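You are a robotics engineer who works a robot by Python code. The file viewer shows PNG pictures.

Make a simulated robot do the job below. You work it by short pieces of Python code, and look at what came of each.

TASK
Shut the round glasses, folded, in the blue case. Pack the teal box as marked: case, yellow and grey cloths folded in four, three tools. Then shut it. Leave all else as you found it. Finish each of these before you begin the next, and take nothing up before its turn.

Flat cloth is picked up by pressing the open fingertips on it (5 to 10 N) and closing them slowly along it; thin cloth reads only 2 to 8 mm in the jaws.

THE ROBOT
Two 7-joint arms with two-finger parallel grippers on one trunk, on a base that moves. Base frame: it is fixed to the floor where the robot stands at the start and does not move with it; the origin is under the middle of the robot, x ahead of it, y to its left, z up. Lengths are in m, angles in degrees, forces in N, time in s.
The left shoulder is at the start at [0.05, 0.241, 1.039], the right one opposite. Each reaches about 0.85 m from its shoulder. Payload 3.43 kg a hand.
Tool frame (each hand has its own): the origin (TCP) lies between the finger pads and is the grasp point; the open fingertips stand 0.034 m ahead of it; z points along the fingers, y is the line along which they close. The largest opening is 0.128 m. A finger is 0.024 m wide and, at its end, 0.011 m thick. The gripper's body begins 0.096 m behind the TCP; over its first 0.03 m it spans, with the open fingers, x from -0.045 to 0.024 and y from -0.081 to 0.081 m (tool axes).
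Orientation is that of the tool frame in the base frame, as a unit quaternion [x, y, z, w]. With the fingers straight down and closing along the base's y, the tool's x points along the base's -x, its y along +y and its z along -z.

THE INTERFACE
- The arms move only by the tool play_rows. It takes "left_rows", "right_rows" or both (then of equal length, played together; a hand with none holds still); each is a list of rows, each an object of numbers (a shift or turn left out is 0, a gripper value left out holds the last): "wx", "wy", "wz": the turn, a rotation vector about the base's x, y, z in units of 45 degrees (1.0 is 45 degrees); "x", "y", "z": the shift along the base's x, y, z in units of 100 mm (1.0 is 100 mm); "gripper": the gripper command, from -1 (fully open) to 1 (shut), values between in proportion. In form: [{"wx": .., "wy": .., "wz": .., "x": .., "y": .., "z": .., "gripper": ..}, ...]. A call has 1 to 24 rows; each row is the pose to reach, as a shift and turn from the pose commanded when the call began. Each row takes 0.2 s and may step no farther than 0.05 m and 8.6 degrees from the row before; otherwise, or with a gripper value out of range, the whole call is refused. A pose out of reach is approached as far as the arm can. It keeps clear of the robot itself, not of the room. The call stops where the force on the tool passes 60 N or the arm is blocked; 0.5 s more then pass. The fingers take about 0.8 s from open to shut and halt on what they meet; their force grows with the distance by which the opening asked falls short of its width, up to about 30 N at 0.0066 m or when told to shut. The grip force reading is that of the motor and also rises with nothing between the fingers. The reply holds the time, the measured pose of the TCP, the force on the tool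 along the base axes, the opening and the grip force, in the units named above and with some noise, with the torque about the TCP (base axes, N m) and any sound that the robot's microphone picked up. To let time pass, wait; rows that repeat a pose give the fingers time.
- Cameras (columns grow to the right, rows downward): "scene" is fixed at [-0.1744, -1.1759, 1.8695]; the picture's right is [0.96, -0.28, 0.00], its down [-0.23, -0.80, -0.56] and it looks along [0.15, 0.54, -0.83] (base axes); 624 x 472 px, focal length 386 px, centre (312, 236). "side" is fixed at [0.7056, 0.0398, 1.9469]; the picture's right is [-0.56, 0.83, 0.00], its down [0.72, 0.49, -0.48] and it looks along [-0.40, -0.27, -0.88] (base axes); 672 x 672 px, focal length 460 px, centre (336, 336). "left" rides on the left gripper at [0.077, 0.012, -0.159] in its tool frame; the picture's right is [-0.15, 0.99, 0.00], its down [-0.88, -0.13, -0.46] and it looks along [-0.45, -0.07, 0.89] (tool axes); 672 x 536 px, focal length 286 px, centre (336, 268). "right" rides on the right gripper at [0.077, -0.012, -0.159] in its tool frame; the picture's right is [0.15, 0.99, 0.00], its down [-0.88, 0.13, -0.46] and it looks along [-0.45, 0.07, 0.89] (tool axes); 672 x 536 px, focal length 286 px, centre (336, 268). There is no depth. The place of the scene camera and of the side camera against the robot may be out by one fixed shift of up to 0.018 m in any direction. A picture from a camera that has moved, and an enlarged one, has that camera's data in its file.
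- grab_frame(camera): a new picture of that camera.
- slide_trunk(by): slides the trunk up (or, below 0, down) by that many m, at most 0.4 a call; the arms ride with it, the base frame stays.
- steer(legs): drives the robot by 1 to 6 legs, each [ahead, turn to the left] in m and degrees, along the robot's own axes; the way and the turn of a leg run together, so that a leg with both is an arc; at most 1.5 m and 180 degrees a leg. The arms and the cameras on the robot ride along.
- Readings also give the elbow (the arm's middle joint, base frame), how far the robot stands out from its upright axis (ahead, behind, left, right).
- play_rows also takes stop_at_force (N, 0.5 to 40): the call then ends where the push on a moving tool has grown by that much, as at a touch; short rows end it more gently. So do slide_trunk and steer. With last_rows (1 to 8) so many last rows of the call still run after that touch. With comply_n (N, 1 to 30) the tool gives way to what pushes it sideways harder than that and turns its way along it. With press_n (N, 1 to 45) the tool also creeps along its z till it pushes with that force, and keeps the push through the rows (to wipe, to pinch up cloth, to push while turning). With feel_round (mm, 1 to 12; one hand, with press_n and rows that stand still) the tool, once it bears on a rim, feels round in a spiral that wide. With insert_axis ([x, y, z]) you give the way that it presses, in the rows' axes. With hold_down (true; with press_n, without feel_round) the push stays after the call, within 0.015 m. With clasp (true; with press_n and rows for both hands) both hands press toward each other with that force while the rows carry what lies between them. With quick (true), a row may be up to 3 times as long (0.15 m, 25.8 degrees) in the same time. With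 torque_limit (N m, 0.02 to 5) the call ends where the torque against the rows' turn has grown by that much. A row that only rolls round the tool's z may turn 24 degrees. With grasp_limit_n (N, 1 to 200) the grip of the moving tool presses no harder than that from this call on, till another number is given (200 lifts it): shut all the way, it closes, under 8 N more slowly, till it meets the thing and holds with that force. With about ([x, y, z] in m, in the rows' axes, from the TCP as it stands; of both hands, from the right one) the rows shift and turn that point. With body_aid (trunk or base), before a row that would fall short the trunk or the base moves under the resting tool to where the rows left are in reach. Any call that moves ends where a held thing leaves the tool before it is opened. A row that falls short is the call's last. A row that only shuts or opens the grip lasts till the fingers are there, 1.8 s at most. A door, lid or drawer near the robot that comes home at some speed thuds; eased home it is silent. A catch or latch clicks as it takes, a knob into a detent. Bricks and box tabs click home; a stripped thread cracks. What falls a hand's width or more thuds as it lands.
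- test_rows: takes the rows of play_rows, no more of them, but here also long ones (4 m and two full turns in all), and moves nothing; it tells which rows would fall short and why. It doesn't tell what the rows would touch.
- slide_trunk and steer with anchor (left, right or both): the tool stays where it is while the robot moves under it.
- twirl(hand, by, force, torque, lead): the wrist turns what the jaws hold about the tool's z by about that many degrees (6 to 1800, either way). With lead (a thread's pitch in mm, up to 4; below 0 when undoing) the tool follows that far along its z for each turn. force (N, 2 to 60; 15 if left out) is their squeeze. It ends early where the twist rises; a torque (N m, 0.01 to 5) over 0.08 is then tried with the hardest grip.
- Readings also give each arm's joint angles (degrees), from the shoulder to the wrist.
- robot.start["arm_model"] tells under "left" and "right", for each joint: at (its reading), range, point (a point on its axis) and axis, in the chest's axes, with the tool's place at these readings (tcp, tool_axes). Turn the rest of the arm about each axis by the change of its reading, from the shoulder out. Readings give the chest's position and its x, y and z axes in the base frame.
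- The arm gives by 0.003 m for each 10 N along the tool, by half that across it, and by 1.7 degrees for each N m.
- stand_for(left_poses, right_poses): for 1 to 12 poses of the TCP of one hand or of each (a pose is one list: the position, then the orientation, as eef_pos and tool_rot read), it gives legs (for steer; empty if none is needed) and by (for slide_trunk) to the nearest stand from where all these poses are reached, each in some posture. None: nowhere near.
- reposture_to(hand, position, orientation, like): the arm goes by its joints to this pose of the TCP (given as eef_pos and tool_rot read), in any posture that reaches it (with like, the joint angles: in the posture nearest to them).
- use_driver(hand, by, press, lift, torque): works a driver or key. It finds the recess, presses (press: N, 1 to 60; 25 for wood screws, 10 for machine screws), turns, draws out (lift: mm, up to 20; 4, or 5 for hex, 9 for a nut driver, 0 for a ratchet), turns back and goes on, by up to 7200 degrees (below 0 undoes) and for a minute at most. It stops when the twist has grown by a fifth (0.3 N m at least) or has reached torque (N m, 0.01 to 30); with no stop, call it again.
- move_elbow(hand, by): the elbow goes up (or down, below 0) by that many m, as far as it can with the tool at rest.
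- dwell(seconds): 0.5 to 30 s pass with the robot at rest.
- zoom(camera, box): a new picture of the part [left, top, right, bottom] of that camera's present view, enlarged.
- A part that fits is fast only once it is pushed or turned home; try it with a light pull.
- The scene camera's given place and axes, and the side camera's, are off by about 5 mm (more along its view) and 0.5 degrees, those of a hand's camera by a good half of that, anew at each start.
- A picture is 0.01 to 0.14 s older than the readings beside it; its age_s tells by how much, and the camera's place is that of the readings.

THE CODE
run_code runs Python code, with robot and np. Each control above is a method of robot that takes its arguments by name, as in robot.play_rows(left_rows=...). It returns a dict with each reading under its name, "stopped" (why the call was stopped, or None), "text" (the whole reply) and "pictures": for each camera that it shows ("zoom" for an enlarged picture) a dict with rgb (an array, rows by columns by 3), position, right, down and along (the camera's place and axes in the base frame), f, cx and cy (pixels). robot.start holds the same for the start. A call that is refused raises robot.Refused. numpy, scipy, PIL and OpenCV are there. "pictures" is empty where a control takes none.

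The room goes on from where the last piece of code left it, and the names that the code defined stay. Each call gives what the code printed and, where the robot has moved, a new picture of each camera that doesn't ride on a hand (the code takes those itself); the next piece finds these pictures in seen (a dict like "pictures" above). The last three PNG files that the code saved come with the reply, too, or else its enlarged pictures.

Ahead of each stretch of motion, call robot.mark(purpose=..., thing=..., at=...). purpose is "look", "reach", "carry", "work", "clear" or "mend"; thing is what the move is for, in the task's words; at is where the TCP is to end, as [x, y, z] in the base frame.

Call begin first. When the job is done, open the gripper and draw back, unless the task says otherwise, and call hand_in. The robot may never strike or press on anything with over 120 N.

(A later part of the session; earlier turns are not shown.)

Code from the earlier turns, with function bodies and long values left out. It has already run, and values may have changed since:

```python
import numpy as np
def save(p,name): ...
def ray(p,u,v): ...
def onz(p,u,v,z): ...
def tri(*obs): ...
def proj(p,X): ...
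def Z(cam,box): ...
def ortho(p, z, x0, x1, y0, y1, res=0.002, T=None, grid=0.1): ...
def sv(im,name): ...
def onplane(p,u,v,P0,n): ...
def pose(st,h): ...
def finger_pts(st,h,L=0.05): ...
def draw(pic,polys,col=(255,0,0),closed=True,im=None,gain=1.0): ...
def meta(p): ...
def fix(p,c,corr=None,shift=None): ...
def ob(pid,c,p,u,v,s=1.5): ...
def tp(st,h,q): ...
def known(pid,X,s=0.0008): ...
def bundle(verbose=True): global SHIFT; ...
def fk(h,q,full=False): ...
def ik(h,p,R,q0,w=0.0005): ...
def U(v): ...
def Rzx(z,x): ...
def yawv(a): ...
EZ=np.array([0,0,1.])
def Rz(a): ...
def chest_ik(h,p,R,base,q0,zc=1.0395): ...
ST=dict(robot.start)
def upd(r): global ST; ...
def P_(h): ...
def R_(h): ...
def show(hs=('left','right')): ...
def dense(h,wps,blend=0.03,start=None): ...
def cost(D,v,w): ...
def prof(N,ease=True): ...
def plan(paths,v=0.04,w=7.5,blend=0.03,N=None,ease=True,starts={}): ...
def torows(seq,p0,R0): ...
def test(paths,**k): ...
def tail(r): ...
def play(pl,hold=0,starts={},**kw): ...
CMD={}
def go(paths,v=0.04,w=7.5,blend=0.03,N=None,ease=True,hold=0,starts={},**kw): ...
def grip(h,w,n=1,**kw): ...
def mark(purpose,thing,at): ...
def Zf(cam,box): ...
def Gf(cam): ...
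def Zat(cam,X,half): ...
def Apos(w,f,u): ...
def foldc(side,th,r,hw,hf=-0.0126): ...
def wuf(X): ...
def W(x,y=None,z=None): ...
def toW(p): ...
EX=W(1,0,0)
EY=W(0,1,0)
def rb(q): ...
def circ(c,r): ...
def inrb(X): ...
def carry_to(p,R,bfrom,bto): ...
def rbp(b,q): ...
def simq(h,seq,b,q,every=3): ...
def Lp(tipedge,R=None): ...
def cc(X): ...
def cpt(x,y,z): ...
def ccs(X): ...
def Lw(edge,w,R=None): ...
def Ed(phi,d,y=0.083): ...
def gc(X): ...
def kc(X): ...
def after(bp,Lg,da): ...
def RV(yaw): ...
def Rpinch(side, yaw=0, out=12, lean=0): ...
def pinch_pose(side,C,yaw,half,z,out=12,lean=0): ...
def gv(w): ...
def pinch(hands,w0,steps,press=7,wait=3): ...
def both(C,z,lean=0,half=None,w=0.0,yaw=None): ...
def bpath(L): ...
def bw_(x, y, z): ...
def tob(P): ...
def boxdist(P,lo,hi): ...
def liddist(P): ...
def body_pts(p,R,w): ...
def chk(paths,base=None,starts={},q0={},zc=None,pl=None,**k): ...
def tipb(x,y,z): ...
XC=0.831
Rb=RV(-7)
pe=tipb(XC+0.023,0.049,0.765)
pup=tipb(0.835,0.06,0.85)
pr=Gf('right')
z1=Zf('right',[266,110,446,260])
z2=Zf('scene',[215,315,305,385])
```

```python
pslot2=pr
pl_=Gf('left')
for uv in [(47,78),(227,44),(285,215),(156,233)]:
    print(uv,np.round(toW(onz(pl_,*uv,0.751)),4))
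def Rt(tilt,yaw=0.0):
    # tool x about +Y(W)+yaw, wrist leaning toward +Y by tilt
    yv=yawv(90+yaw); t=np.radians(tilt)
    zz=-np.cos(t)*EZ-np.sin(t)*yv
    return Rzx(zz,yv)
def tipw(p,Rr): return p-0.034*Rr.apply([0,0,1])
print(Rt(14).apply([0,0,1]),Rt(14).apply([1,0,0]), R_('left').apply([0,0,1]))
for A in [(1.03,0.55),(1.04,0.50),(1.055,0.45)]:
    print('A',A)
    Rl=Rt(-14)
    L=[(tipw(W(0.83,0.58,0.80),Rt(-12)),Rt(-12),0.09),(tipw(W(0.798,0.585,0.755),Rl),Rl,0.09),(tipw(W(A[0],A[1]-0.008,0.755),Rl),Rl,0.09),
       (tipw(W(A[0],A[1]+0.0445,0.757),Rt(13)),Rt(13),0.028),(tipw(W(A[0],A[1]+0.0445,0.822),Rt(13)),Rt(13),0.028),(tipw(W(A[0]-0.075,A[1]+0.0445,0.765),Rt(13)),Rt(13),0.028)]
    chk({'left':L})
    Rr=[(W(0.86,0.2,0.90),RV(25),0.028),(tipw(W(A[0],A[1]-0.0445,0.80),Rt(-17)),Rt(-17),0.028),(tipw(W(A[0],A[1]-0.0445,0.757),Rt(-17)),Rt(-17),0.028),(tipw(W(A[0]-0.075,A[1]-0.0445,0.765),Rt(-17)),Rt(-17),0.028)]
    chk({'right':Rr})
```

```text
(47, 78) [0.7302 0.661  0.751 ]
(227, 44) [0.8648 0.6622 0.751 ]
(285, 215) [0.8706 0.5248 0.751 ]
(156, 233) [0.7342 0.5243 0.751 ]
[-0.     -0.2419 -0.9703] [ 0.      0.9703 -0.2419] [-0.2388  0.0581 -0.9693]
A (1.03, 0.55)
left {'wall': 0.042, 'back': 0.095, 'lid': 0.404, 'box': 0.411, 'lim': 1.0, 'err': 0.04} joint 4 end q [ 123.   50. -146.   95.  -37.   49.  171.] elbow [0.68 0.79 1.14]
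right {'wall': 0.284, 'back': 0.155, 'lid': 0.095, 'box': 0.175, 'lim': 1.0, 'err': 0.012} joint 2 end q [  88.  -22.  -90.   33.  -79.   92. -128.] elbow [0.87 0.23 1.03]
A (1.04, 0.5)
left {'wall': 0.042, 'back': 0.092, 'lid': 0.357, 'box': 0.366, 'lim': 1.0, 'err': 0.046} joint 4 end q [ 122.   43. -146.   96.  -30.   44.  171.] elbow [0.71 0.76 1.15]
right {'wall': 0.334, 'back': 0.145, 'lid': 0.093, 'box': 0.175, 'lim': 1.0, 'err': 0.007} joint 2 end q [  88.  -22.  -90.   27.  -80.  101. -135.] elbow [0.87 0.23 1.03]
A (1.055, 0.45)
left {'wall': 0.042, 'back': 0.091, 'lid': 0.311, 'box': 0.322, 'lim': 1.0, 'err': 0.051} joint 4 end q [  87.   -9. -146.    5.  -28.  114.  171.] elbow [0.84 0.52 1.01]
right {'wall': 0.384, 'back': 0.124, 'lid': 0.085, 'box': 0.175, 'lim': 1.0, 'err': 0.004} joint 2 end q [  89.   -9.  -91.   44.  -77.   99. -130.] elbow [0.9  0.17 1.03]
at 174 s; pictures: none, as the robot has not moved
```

```python
def Rt(tilt,yaw=0.0):
    a=np.radians(90+yaw); yv=np.cos(a)*EX+np.sin(a)*EY; t=np.radians(tilt)
    zz=-np.cos(t)*EZ-np.sin(t)*yv
    return Rzx(zz,yv)
print(Rt(14).apply([0,0,1]),Rt(14).apply([1,0,0]), R_('left').apply([0,0,1]))
for A in [(1.03,0.55),(1.04,0.50),(1.055,0.45)]:
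    print('A',A)
    Rl=Rt(-14)
    L=[(tipw(W(0.83,0.58,0.80),Rt(-12)),Rt(-12),0.09),(tipw(W(0.798,0.585,0.755),Rl),Rl,0.09),(tipw(W(A[0],A[1]-0.008,0.755),Rl),Rl,0.09),
       (tipw(W(A[0],A[1]+0.0445,0.757),Rt(13)),Rt(13),0.028),(tipw(W(A[0],A[1]+0.0445,0.822),Rt(13)),Rt(13),0.028),(tipw(W(A[0]-0.075,A[1]+0.0445,0.765),Rt(13)),Rt(13),0.028)]
    for k in (2,3,4,6): chk({'left':L[:k]})
    Rr=[(W(0.86,0.2,0.90),RV(25),0.028),(tipw(W(A[0],A[1]-0.0445,0.80),Rt(-17)),Rt(-17),0.028),(tipw(W(A[0],A[1]-0.0445,0.757),Rt(-17)),Rt(-17),0.028),(tipw(W(A[0]-0.075,A[1]-0.0445,0.765),Rt(-17)),Rt(-17),0.028)]
    for k in (3,4): chk({'right':Rr[:k]})
```

```text
[-0.2347  0.0585 -0.9703] [ 0.9415 -0.2347 -0.2419] [-0.2388  0.0581 -0.9693]
A (1.03, 0.55)
left {'wall': 0.043, 'back': 0.305, 'lid': 0.465, 'box': 0.395, 'lim': 7.635, 'err': 0.0} joint 4 end q [ 125.   45. -133.  136.  -89.   74.  164.] elbow [0.7  0.76 1.16]
left {'wall': 0.043, 'back': 0.181, 'lid': 0.36, 'box': 0.381, 'lim': 10.602, 'err': 0.0} joint 7 end q [ 108.   17. -123.   78.  -77.   77.  135.] elbow [0.81 0.65 1.12]
left {'wall': 0.043, 'back': 0.181, 'lid': 0.375, 'box': 0.384, 'lim': 10.593, 'err': 0.0} joint 7 end q [ 102.   39. -114.   74.  -63.   72.  109.] elbow [0.75 0.75 1.08]
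left {'wall': 0.039, 'back': 0.181, 'lid': 0.375, 'box': 0.384, 'lim': 10.501, 'err': 0.0} joint 7 end q [ 108.   52. -117.   96.  -68.   70.  118.] elbow [0.69 0.79 1.1 ]
right {'wall': 0.338, 'back': 0.181, 'lid': 0.103, 'box': 0.175, 'lim': 6.659, 'err': 0.0} joint 4 end q [ 90.  -6. -95.  54. -81.  70. -22.] elbow [0.91 0.15 1.04]
right {'wall': 0.338, 'back': 0.181, 'lid': 0.103, 'box': 0.175, 'lim': 6.646, 'err': 0.0} joint 4 end q [ 93.  -2. -97.  75. -84.  67.  -5.] elbow [0.91 0.13 1.05]
A (1.04, 0.5)
left {'wall': 0.043, 'back': 0.305, 'lid': 0.465, 'box': 0.395, 'lim': 7.635, 'err': 0.0} joint 4 end q [ 125.   45. -133.  136.  -89.   74.  164.] elbow [0.7  0.76 1.16]
left {'wall': 0.043, 'back': 0.171, 'lid': 0.31, 'box': 0.334, 'lim': 9.81, 'err': 0.0} joint 7 end q [ 106.   10. -121.   73.  -75.   79.  137.] elbow [0.82 0.61 1.12]
left {'wall': 0.043, 'back': 0.171, 'lid': 0.33, 'box': 0.345, 'lim': 9.754, 'err': 0.0} joint 7 end q [ 101.   34. -112.   74.  -64.   71.  114.] elbow [0.77 0.72 1.08]
left {'wall': 0.043, 'back': 0.171, 'lid': 0.331, 'box': 0.345, 'lim': 9.764, 'err': 0.0} joint 7 end q [ 106.   45. -115.   96.  -69.   68.  124.] elbow [0.72 0.77 1.1 ]
right {'wall': 0.388, 'back': 0.171, 'lid': 0.094, 'box': 0.175, 'lim': 6.657, 'err': 0.0} joint 4 end q [ 90.   4. -96.  65. -81.  69. -21.] elbow [0.92 0.1  1.04]
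right {'wall': 0.388, 'back': 0.171, 'lid': 0.091, 'box': 0.175, 'lim': 6.676, 'err': 0.0} joint 4 end q [ 93.   8. -97.  84. -85.  67.  -5.] elbow [0.92 0.08 1.06]
A (1.055, 0.45)
left {'wall': 0.043, 'back': 0.305, 'lid': 0.465, 'box': 0.395, 'lim': 7.635, 'err': 0.0} joint 4 end q [ 125.   45. -133.  136.  -89.   74.  164.] elbow [0.7  0.76 1.16]
left {'wall': 0.043, 'back': 0.156, 'lid': 0.259, 'box': 0.289, 'lim': 9.636, 'err': 0.0} joint 7 end q [ 103.    1. -119.   63.  -74.   82.  137.] elbow [0.84 0.57 1.1 ]
left {'wall': 0.043, 'back': 0.156, 'lid': 0.284, 'box': 0.304, 'lim': 9.493, 'err': 0.0} joint 7 end q [  99.   27. -110.   71.  -65.   71.  119.] elbow [0.79 0.69 1.08]
left {'wall': 0.043, 'back': 0.156, 'lid': 0.273, 'box': 0.298, 'lim': 9.23, 'err': 0.0} joint 7 end q [ 105.   38. -113.   94.  -69.   67.  130.] elbow [0.75 0.74 1.1 ]
right {'wall': 0.438, 'back': 0.156, 'lid': 0.08, 'box': 0.175, 'lim': 6.656, 'err': 0.0} joint 4 end q [ 91.  12. -96.  71. -81.  69. -24.] elbow [0.92 0.06 1.04]
right {'wall': 0.438, 'back': 0.157, 'lid': 0.082, 'box': 0.175, 'lim': 6.675, 'err': 0.0} joint 4 end q [ 93.  16. -97.  90. -85.  67.  -8.] elbow [0.92 0.03 1.06]
at 174 s; pictures: none, as the robot has not moved
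```

```python
Rl=Rt(-14)
G0=W(0.800,0.587,0)
pL=tipw(G0+0.758*EZ,Rl)
L=[(tipw(W(0.82,0.582,0.805),Rt(-10)),Rt(-10),0.088),(pL,Rl,0.088)]
Rw=[(W(0.865,0.13,0.90),RV(15),0.024),(tipw(W(0.94,0.24,0.86),Rt(-12,-25)),Rt(-12,-25),0.028)]
paths={'left':L,'right':Rw}
chk(paths); 
print(test(paths)['text'])
```

```text
left {'wall': 0.042, 'back': 0.299, 'lid': 0.469, 'box': 0.398, 'lim': 7.984, 'err': 0.0} joint 4 end q [ 125.   45. -133.  136.  -89.   75.  163.] elbow [0.69 0.77 1.16]
right {'wall': 0.589, 'back': 0.281, 'lid': 0.105, 'box': 0.176, 'lim': 6.859, 'err': 0.0} joint 4 end q [110.  43. -96. 119. -78.  79.  20.] elbow [ 0.87 -0.11  1.12]
test 11 rows: every row is in reach
every row is in reach
at 174 s; pictures: scene, side
```

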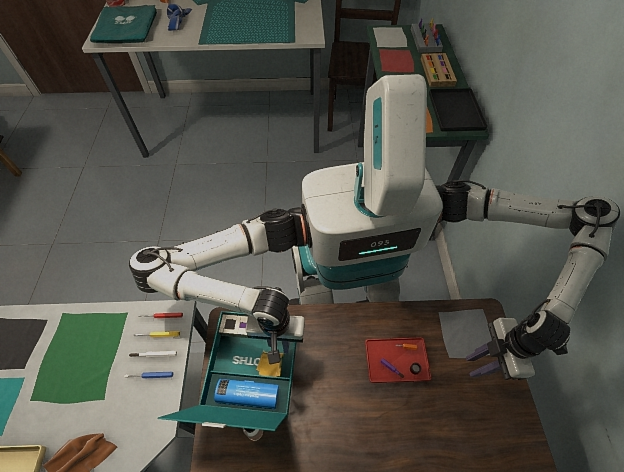

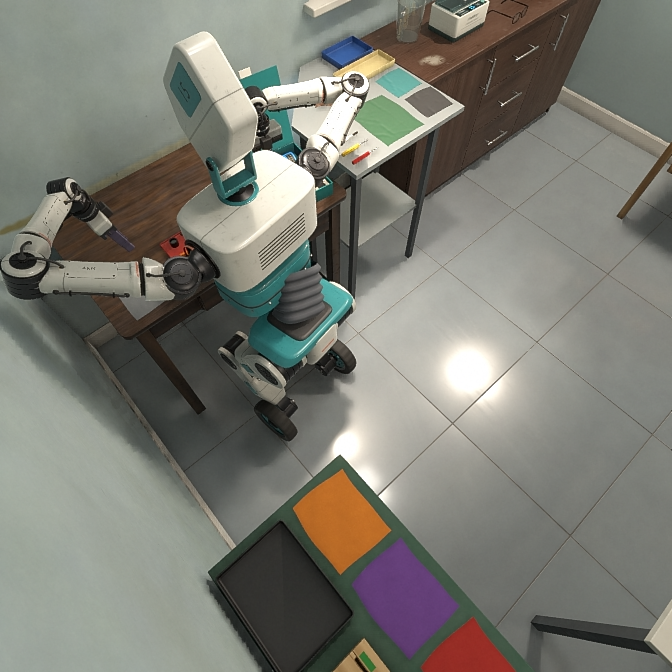

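```python
mark('reach','grey cloth',pL)
r=go(paths,v=0.035,w=6)
show(['left','right'])
print('elbow',np.round(toW(ST['left']['elbow']),3) if isinstance(ST.get('left'),dict) and 'elbow' in ST['left'] else [k for k in ST.keys()])
pl_=Gf('left'); sv(pl_['rgb'],'a.png')
pr=Gf('right'); sv(pr['rgb'],'b.png')
```

```text
>> None ["left joints allow a turn about the tool's z of: [330.0, -10.0]", "right joints allow a turn about the tool's z of: [170.0, -190.0]", 'stops so far: 2']
t 176.7 stopped None base [0.1461, -0.5774, -94.7] chest z 1.0405
left [0.369, -0.9163, 0.7905] z [ 0.234 -0.061 -0.97 ] x [ 0.941 -0.236  0.242] w 0.0877 gf 0.1 F [1.0, -2.5, 0.1] q [119.6, 47.6, -127.1, 136.2, -90.7, 79.6, 163.2]
right [-0.0001, -0.9659, 0.8932] z [ 0.155 -0.136 -0.979] x [ 0.766 -0.608  0.206] w 0.0272 gf 0.0 F [0.2, -0.1, -0.6] q [111.3, 43.6, -97.6, 119.7, -77.5, 77.7, 19.3]
elbow ['stopped', 'text', 't', 'left_eef_pos', 'left_tool_rot', 'left_force', 'left_ft_torque', 'left_width', 'left_grip_force', 'left_joint angles', 'left_elbow', 'right_eef_pos', 'right_tool_rot', 'right_force', 'right_ft_torque', 'right_width', 'right_grip_force', 'right_joint angles', 'right_elbow', 'trunk travel left (down, up)', 'robot x, y, heading', 'stands out', 'chest position', 'chest axes', 'pictures', 'arm_model', "left joints allow a turn about the tool's z of", 'left_mean force', 'right_mean force', "right joints allow a turn about the tool's z of", 'heard', 'stopped in row 5 (right hand)', 'the left forearm leant on something, up to 25 N', 'stops so far', 'stopped in row 13 (left hand)', 'left hand out of reach, approached as far as the arm can', 'the left forearm leant on something, up to 30 N', 'stopped (left hand)', 'the left forearm leant on something, up to 31 N', 'the left forearm leant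 on something, up to 16 N']
at 177 s; pictures: scene, side, a.png, b.png
```

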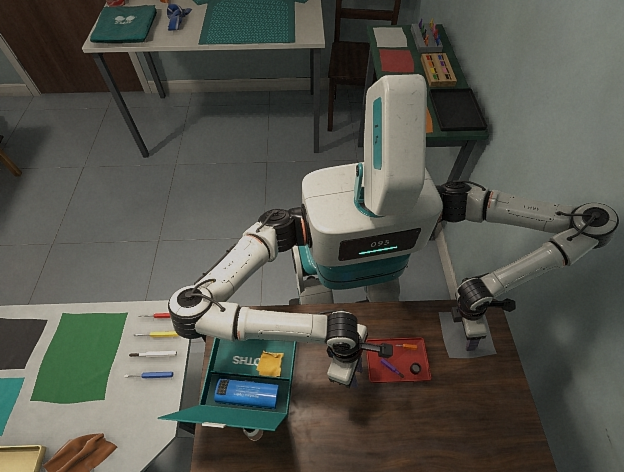

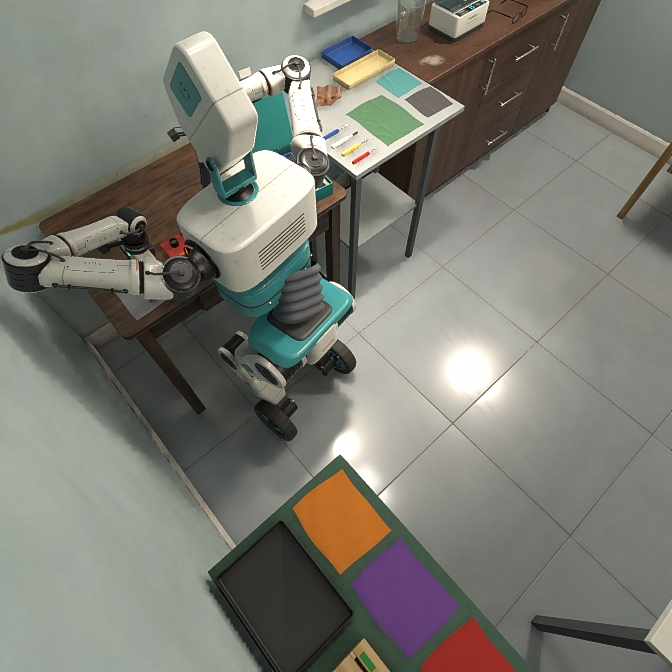

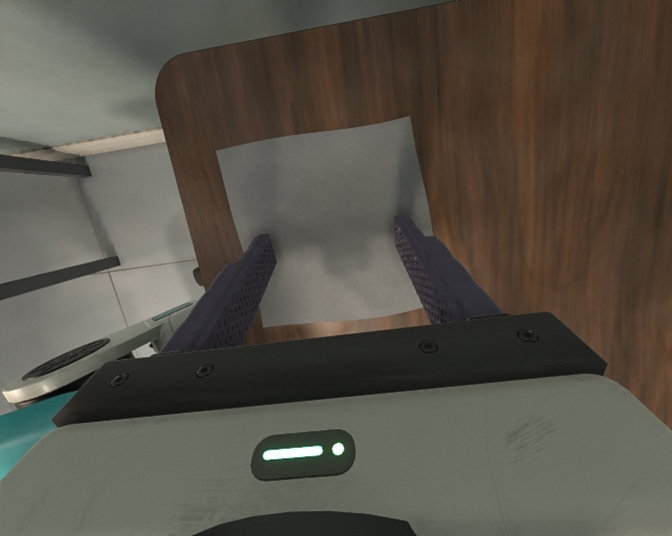

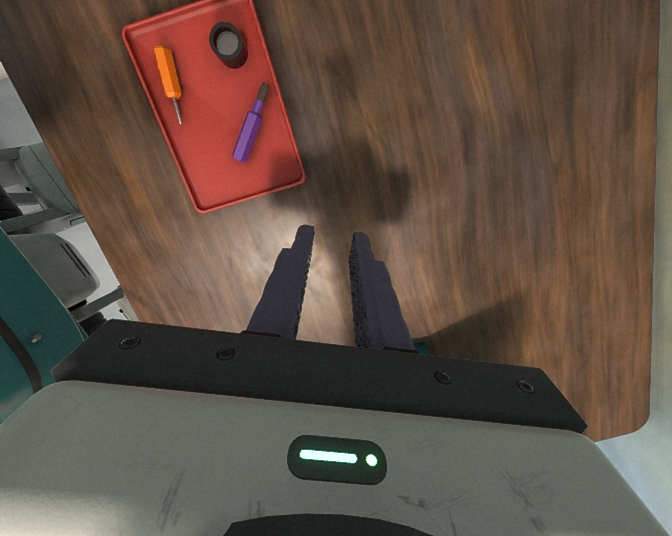

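```python
ptray_r=Zf('right',[110,0,320,220]); ptray_s=Zf('scene',[358,330,438,390])
print('elbow',np.round(toW(ST['left_elbow']),3))
A=W(1.05,0.48,0)
zt=0.7545
D=[(tipw(W(0.90,0.582,zt),Rl),Rl,0.088),(tipw(W(1.0,0.56,zt),Rl),Rl,0.088),(tipw(W(1.05,0.474,zt),Rl),Rl,0.088)]
chk({'left':D})
mark('work','grey cloth',D[-1][0])
r=robot.play_rows(left_rows=[{'gripper':gv(0.088)}]*4,press_n=7); upd(r); print(tail(r))
show(['left'])
tpz=tp(ST,'left',[0,0,0.034]); print(np.round(toW(tpz),4))
```

```text
elbow [0.695 0.778 1.139]
left {'wall': 0.058, 'back': 0.161, 'lid': 0.291, 'box': 0.318, 'lim': 11.787, 'err': 0.0} joint 7 end q [ 103.    7. -117.   68.  -78.   83.  137.] elbow [0.83 0.6  1.1 ]
["left joints allow a turn about the tool's z of: [330.0, -10.0]", 'stops so far: 2']
t 177.6 stopped None base [0.1461, -0.5774, -94.7] chest z 1.0406
left [0.3699, -0.9168, 0.7865] z [ 0.235 -0.059 -0.97 ] x [ 0.941 -0.237  0.242] w 0.0877 gf 0.1 F [-1.7, 0.8, 6.8] q [118.9, 47.8, -127.5, 135.9, -91.4, 79.3, 163.0]
[0.8001 0.5889 0.7535]
at 178 s; pictures: scene, side, 564_zoom.png, 565_zoom.png
```

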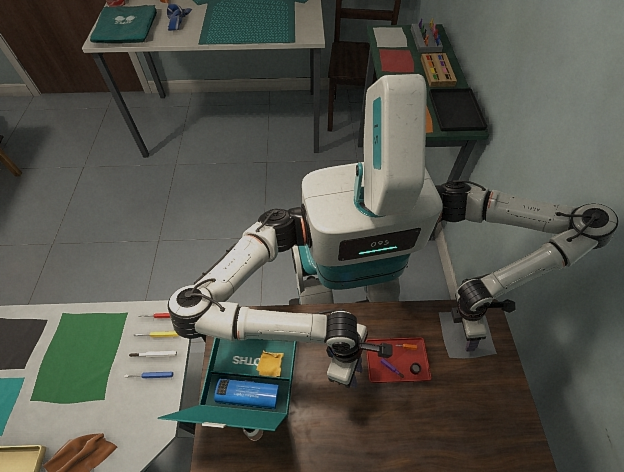

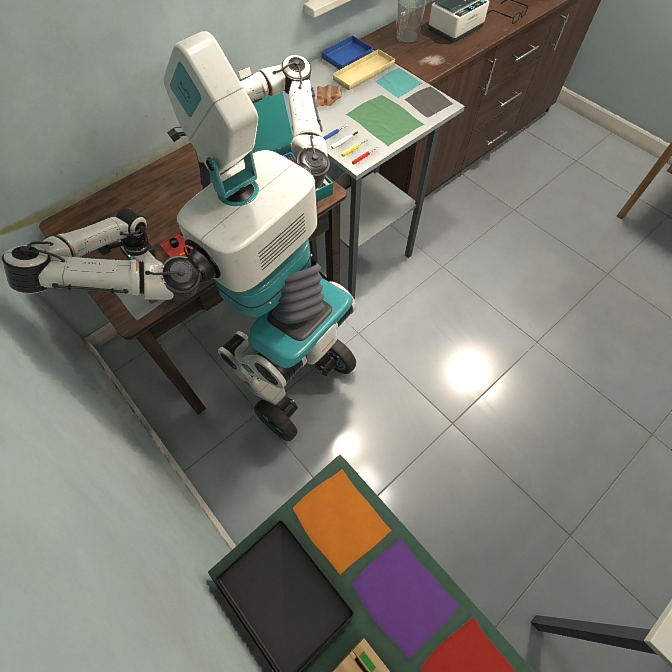

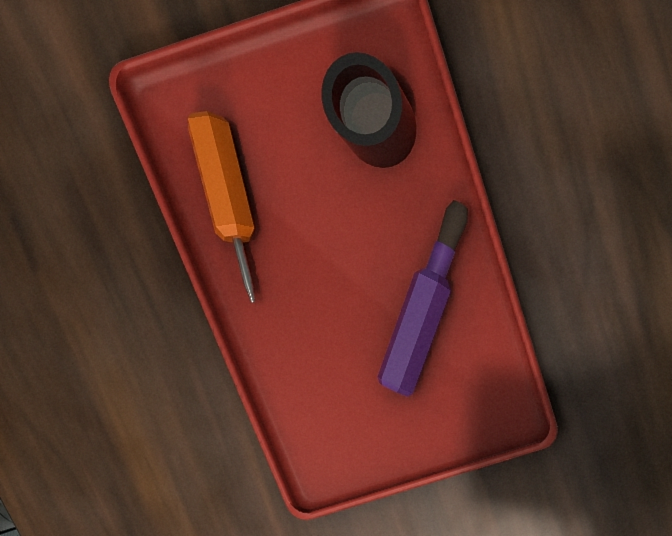

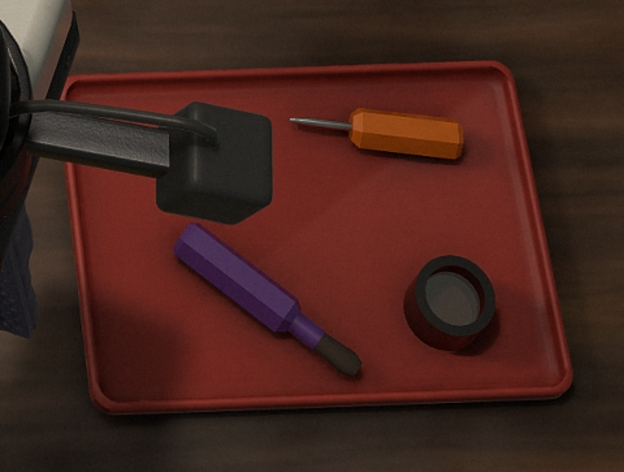

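```python
print(type(CMD['left']),CMD['left'][0] if isinstance(CMD['left'],(tuple,list)) else CMD['left'], P_('left'))
from scipy.interpolate import CubicSpline
pts=np.array([[0.800,0.589],[0.90,0.586],[1.0,0.560],[1.05,0.476]])
s=np.r_[0,np.cumsum(np.linalg.norm(np.diff(pts,axis=0),axis=1))]
cs=CubicSpline(s,pts)
N=15
u=np.linspace(0,1,N+1)[1:]; u=0.5*(u+ (3*u**2-2*u**3))
xy=cs(u*s[-1])
rows=[]
for q in xy:
    d=(q[0]-pts[0,0])*EX+(q[1]-pts[0,1])*EY
    rows.append({'x':d[0]*10,'y':d[1]*10,'z':0.0,'gripper':gv(0.088)})
print(np.round(xy,3).tolist())
mark('work','grey cloth',tipw(W(1.05,0.476,0.7535),Rl))
r=robot.play_rows(left_rows=rows,press_n=7); upd(r); print(r['stopped'],tail(r))
show(['left']); print(np.round(toW(tp(ST,'left',[0,0,0.034])),4),'elbow',np.round(toW(ST['left_elbow']),3))
pl_=Gf('left'); sv(pl_['rgb'],'a.png')
pr=Gf('right'); sv(pr['rgb'],'b.png')
```

```text
<class 'tuple'> [ 0.368  -0.9163  0.791 ] [ 0.3699 -0.9168  0.7865]
[[0.811, 0.588], [0.825, 0.588], [0.843, 0.588], [0.865, 0.587], [0.889, 0.587], [0.914, 0.585], [0.94, 0.581], [0.964, 0.576], [0.987, 0.567], [1.007, 0.556], [1.023, 0.541], [1.035, 0.525], [1.043, 0.508], [1.048, 0.491], [1.05, 0.476]]
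None ["left joints allow a turn about the tool's z of: [310.0, -30.0]", 'stops so far: 2']
t 181.0 stopped None base [0.1461, -0.5774, -94.7] chest z 1.0405
left [0.2036, -1.1335, 0.7861] z [ 0.241 -0.059 -0.969] x [ 0.94  -0.233  0.248] w 0.0877 gf 0.1 F [3.6, -0.1, 14.7] q [101.3, 7.7, -115.0, 67.1, -80.0, 83.9, 136.7]
[1.0506 0.4802 0.7532] elbow [0.833 0.603 1.093]
at 181 s; pictures: scene, side, a.png, b.png
```

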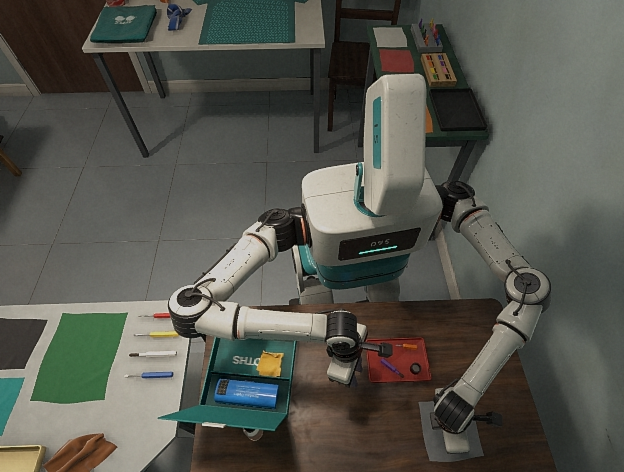

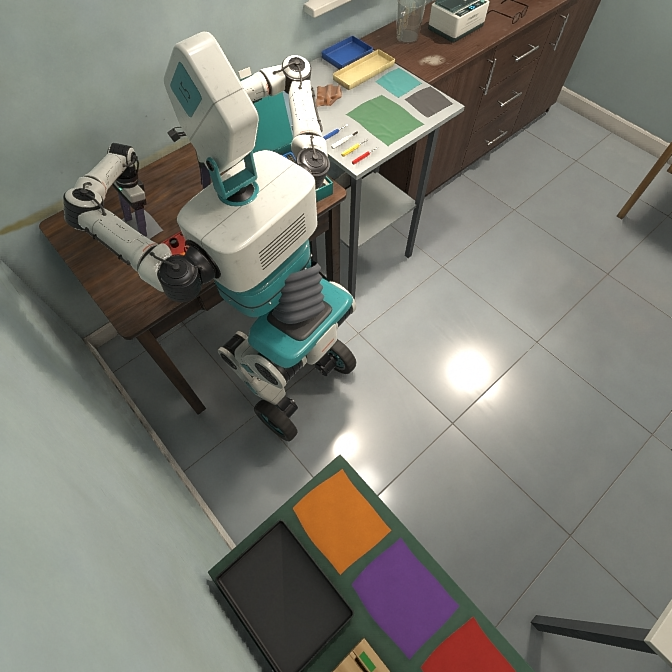

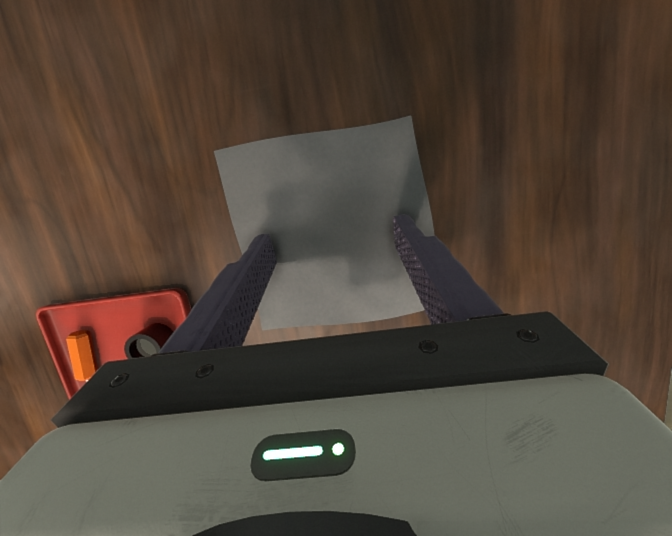

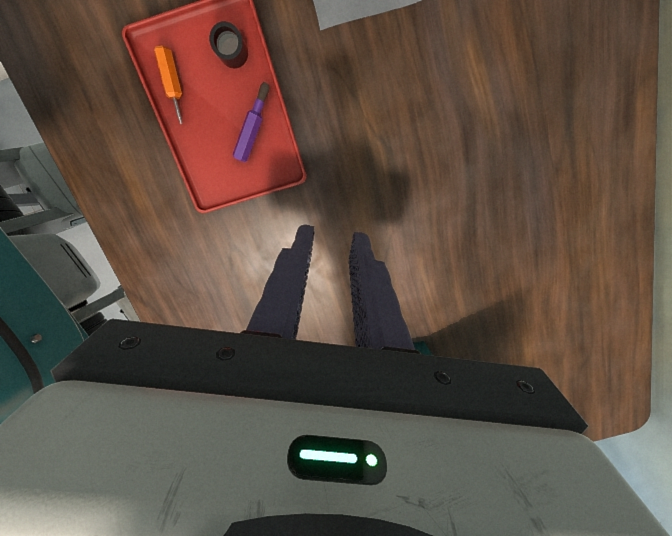

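```python
zl=Zf('left',[200,100,450,340]); sv(zl['rgb'],'a.png')
zs=Zf('scene',[408,392,498,468]); sv(zs['rgb'],'b.png')
for uv in [(214,150),(411,115),(262,330)]:
    print(uv,np.round(toW(onz(pl_,*uv,0.751)),4))
print(np.round(toW(onz(pr,321,29,0.751)),4))
```

```text
(214, 150) [0.9779 0.5524 0.751 ]
(411, 115) [1.1141 0.5542 0.751 ]
(262, 330) [0.9844 0.4152 0.751 ]
[0.9845 0.4152 0.751 ]
at 181 s; pictures: a.png, b.png
```

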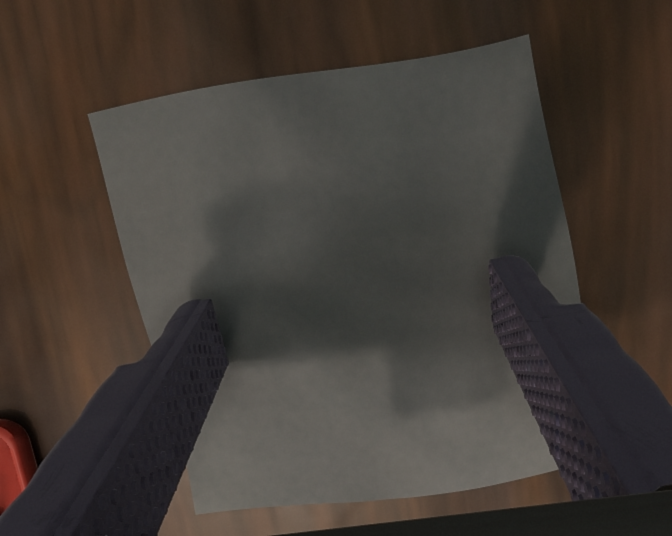

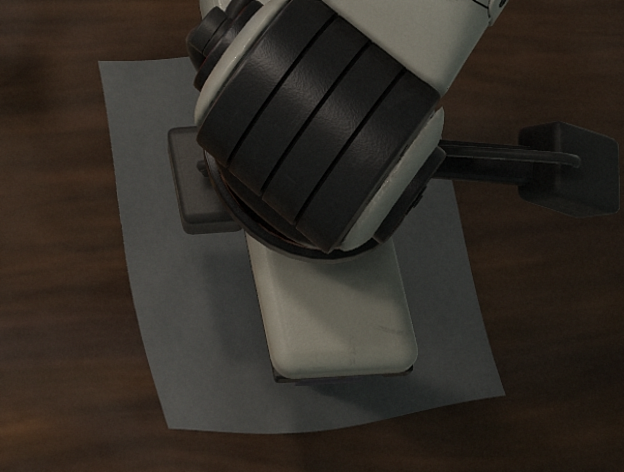

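```python
cs_=[toW(onz(zl,88,114,0.751)),toW(onz(zl,528,34,0.751)),toW(onz(zs,168,428,0.751)),toW(onz(zl,196,514,0.751))]
print(np.round(cs_,4)); print(np.round([toW(onz(zs,*uv,0.751)) for uv in [(98,60),(505,395)]],4))
CG=np.mean(cs_,0); print(CG)
CMD['left']=(P_('left')-0.003*EZ,Rl)
YG=1.7
def gp(side,C,z,half=0.0445,yaw=YG):
    s=1 if side=='left' else -1
    Rr=Rt(13 if s>0 else -16,yaw)
    a=np.radians(90+yaw); yv=np.cos(a)*EX+np.sin(a)*EY
    return tipw(C+s*half*yv+z*EZ,Rr),Rr
CGb=W(1.051,0.4845,0)
pl1,Rl1=gp('left',CGb,0.768); pl2,_=gp('left',CGb,0.7575)
pr1,Rr1=gp('right',CGb,0.785); pr2,_=gp('right',CGb,0.758)
paths={'left':[(tipw(W(1.0506,0.484,0.770),Rt(-12)),Rt(-12),0.084),(pl1,Rl1,0.028),(pl2,Rl1,0.028)],
       'right':[(pr1+0.0*EZ,Rr1,0.028),(pr2,Rr1,0.028)]}
chk(paths)
pl=plan(paths,v=0.035,w=6)
print(type(pl), list(pl.keys()) if isinstance(pl,dict) else '')
for a,b in zip(pl['left'],pl['right']):
    cam=b[0]+b[1].apply([0.077,-0.012,-0.159])
    q=a[1].inv().apply(cam-a[0]); print(np.round(q,3), round(a[2],3), np.round(toW(a[0]+a[1].apply([0,0,0.034])),3))
```

```text
[[0.9777 0.5518 0.751 ]
 [1.1141 0.5541 0.751 ]
 [1.1212 0.4162 0.751 ]
 [0.9846 0.415  0.751 ]]
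[[0.9837 0.4142 0.751 ]
 [1.1146 0.5539 0.751 ]]
[1.0494 0.4843 0.751 ]
left {'wall': 0.111, 'back': 0.16, 'lid': 0.308, 'box': 0.334, 'lim': 31.264, 'err': 0.0} joint 6 end q [  97.   32. -105.   72.  -69.   74.  118.] elbow [0.78 0.72 1.07]
right {'wall': 0.4, 'back': 0.157, 'lid': 0.092, 'box': 0.182, 'lim': 27.37, 'err': 0.0} joint 2 end q [ 91.   4. -97.  63. -79.  70. -26.] elbow [0.92 0.1  1.05]
<class 'dict'> ['left', 'right']
[-0.121 -0.102 -0.296] 0.085 [1.051 0.483 0.764]
[-0.125 -0.088 -0.271] 0.077 [1.05  0.49  0.767]
[-0.126 -0.075 -0.249] 0.069 [1.05  0.496 0.768]
[-0.125 -0.061 -0.23 ] 0.061 [1.05  0.503 0.768]
[-0.122 -0.048 -0.212] 0.052 [1.05  0.509 0.768]
[-0.118 -0.034 -0.195] 0.044 [1.05  0.516 0.768]
[-0.113 -0.02  -0.18 ] 0.036 [1.05  0.523 0.767]
[-0.112 -0.012 -0.16 ] 0.029 [1.05  0.528 0.765]
[-0.113 -0.012 -0.153] 0.028 [1.05  0.529 0.758]
at 181 s; pictures: none, as the robot has not moved
```

```python
mark('reach','grey cloth',pr2)
r=go(paths,v=0.03,w=5.5)
show(['left','right'])
for h in ['left','right']: print(h,np.round(toW(tp(ST,h,[0,0,0.034])),4),np.round(toW(ST[h+'_elbow']),3))
zl=Zf('left',[216,110,456,320]); sv(zl['rgb'],'a.png')
zr=Zf('right',[196,60,476,320]); sv(zr['rgb'],'b.png')
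```

```text
>> None ["left joints allow a turn about the tool's z of: [290.0, -70.0]", "right joints allow a turn about the tool's z of: [200.0, -140.0]", 'stops so far: 2']
t 184.9 stopped None base [0.1461, -0.5774, -94.7] chest z 1.0412
left [0.2644, -1.1471, 0.7861] z [-0.225  0.044 -0.973] x [ 0.951 -0.207 -0.229] w 0.0269 gf 0.1 F [-0.5, 0.0, 5.6] q [96.0, 31.7, -105.2, 72.6, -69.9, 73.1, 119.2]
right [0.1639, -1.1271, 0.7902] z [ 0.273 -0.056 -0.96 ] x [ 0.938 -0.207  0.278] w 0.0272 gf 0.1 F [0.7, 1.0, 1.5] q [91.0, 4.7, -96.9, 62.3, -78.5, 69.9, -26.4]
left [1.0495 0.5263 0.753 ] [0.78  0.719 1.064]
right [1.0536 0.4412 0.7575] [0.92  0.1   1.044]
at 185 s; pictures: scene, side, a.png, b.png
```

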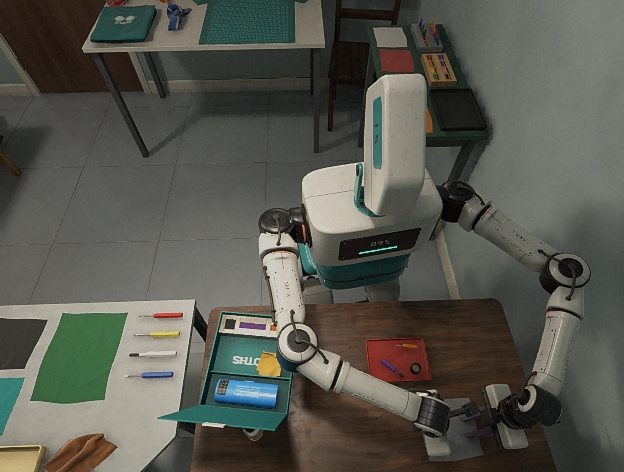

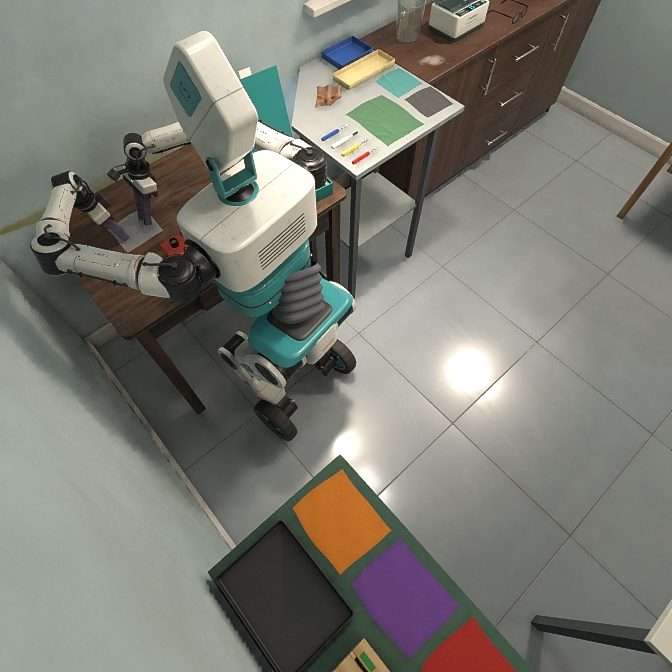

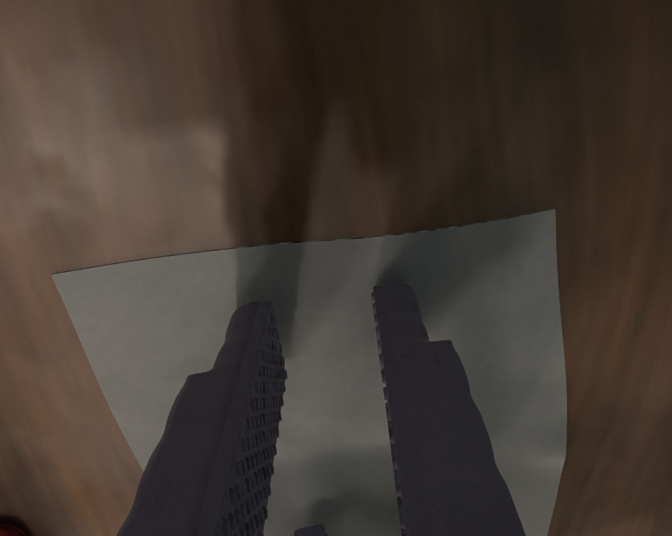

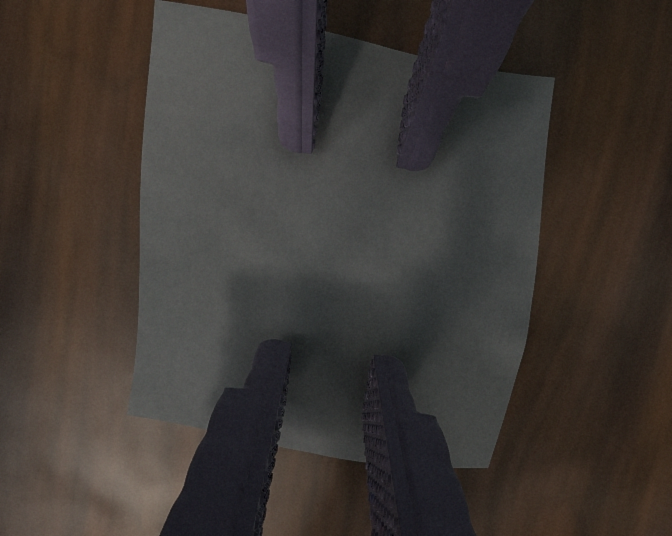

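```python
c4=np.array([toW(onz(zr,*uv,0.751)) for uv in [(155,0),(554,77),(488,468),(130,414)]]); print(np.round(c4,4),c4.mean(0))
print(np.round([toW(onz(zl,*uv,0.751)) for uv in [(52,273),(555,209)]],4))
```

```text
[[0.9783 0.5513 0.751 ]
 [1.1124 0.5531 0.751 ]
 [1.1201 0.4158 0.751 ]
 [0.9845 0.4146 0.751 ]] [1.0488 0.4837 0.751 ]
[[0.9792 0.5533 0.751 ]
 [1.1126 0.5542 0.751 ]]
at 185 s; pictures: none, as the robot has not moved
```

```python
mark('work','grey cloth',pr2-0.003*EZ)
r=pinch(['left','right'],0.027,[0.021,0.014,0.0],press=6)
show(['left','right'])
for h in ['left','right']: print(h,np.round(toW(tp(ST,h,[0,0,0.034])),4),np.round(CMD[h][0]-P_(h),4))
zl=Zf('left',[216,110,456,320]); sv(zl['rgb'],'a.png')
zr=Zf('right',[196,60,476,320]); sv(zr['rgb'],'b.png')
```

```text
["left joints allow a turn about the tool's z of: [290.0, -70.0]", "right joints allow a turn about the tool's z of: [200.0, -140.0]", 'stops so far: 2']
t 196.6 stopped None base [0.1461, -0.5774, -94.7] chest z 1.0412
left [0.2642, -1.1472, 0.7861] z [-0.228  0.048 -0.972] x [ 0.951 -0.204 -0.233] w 0.0019 gf 5.6 F [-1.5, 1.6, 6.3] q [95.7, 31.6, -104.9, 72.1, -69.6, 73.4, 118.8]
right [0.1651, -1.1269, 0.7872] z [ 0.276 -0.062 -0.959] x [ 0.936 -0.208  0.283] w 0.0016 gf 30.3 F [0.1, -1.9, 6.5] q [90.7, 4.6, -97.1, 62.5, -78.9, 69.4, -26.2]
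left [1.0495 0.526  0.753 ] [ 0.0026 -0.0009  0.0045]
right [1.0533 0.4424 0.7546] [-0.0019  0.0014  0.0035]
at 197 s; pictures: scene, side, a.png, b.png
```

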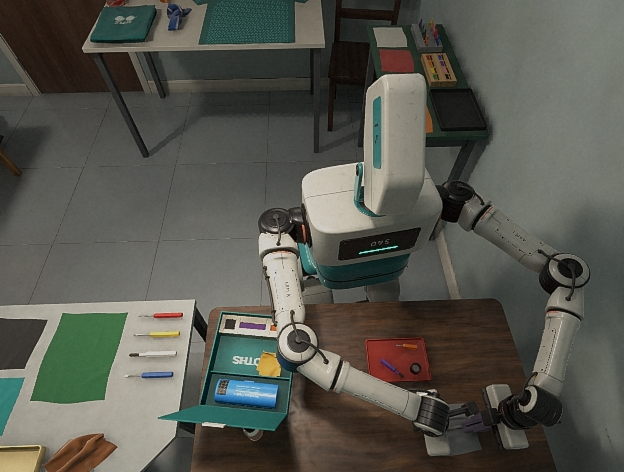

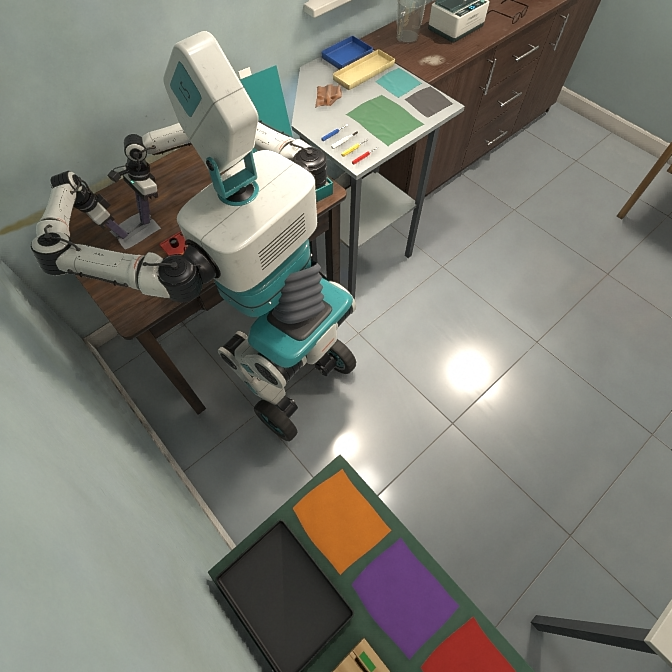

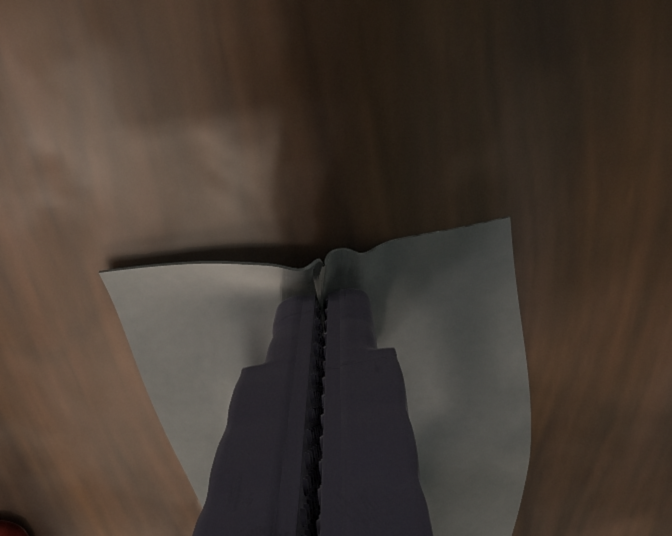

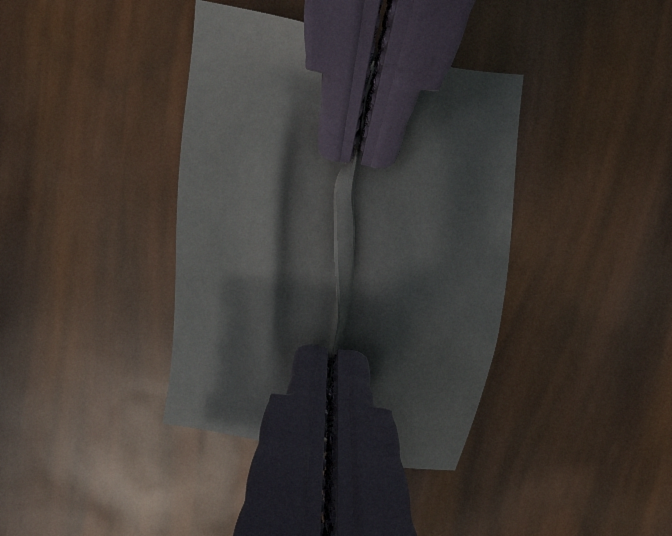

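```python
for h,Rr in (('left',Rl1),('right',Rr1)):
    CMD[h]=(P_(h)+0.002*Rr.apply([0,0,1]),Rr)
a=np.radians(YG); nv=np.cos(a)*EX+np.sin(a)*EY
def gboth(d,z,w,half=0.0425):
    o={}
    for h in ('left','right'):
        p,Rr=gp(h,CGb+d*nv,z+(0.001 if h=='right' else 0),half=half); o[h]=(p,Rr,w)
    return o
def mk(seq): return {h:[s[h] for s in seq] for h in ('left','right')}
up=mk([gboth(0.0,0.79,0.0),gboth(0.006,0.826,0.0)])
lay=mk([gboth(0.002,0.808,0.0),gboth(-0.024,0.798,0.0),gboth(-0.050,0.780,0.0),gboth(-0.074,0.764,0.0)])
chk({h:up[h]+lay[h] for h in up})
mark('work','grey cloth',lay['right'][-1][0])
r=go(up,v=0.018,w=5,grasp_limit_n=30)
show(['left','right'])
zr=Zf('right',[196,60,476,320]); sv(zr['rgb'],'a.png')
zs=Zf('side',[85,180,195,290]); sv(zs['rgb'],'b.png')
zl=Zf('left',[216,110,456,320]); sv(zl['rgb'],'c.png')
```

```text
left {'wall': 0.066, 'back': 0.159, 'lid': 0.434, 'box': 0.437, 'lim': 35.628, 'err': 0.0} joint 6 end q [ 100.   43. -107.   95.  -73.   71.  130.] elbow [0.74 0.76 1.08]
right {'wall': 0.398, 'back': 0.154, 'lid': 0.091, 'box': 0.19, 'lim': 26.795, 'err': 0.0} joint 2 end q [ 94.   9. -98.  83. -82.  67. -10.] elbow [0.92 0.07 1.06]
>> None ["left joints allow a turn about the tool's z of: [290.0, -70.0]", "right joints allow a turn about the tool's z of: [220.0, -140.0]", 'stops so far: 2']
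t 198.3 stopped None base [0.1461, -0.5774, -94.7] chest z 1.0412
left [0.2637, -1.1533, 0.8545] z [-0.218  0.05  -0.975] x [ 0.951 -0.212 -0.224] w 0.0019 gf 6.2 F [-0.8, -1.2, 0.6] q [101.6, 30.5, -102.3, 69.5, -67.0, 81.3, 118.6]
right [0.1637, -1.1324, 0.8575] z [ 0.267 -0.052 -0.962] x [ 0.941 -0.202  0.272] w 0.0016 gf 29.8 F [3.4, -0.3, -1.0] q [96.8, 3.6, -93.3, 59.4, -75.2, 77.0, -27.7]
at 199 s; pictures: scene, side, a.png, b.png, c.png
```

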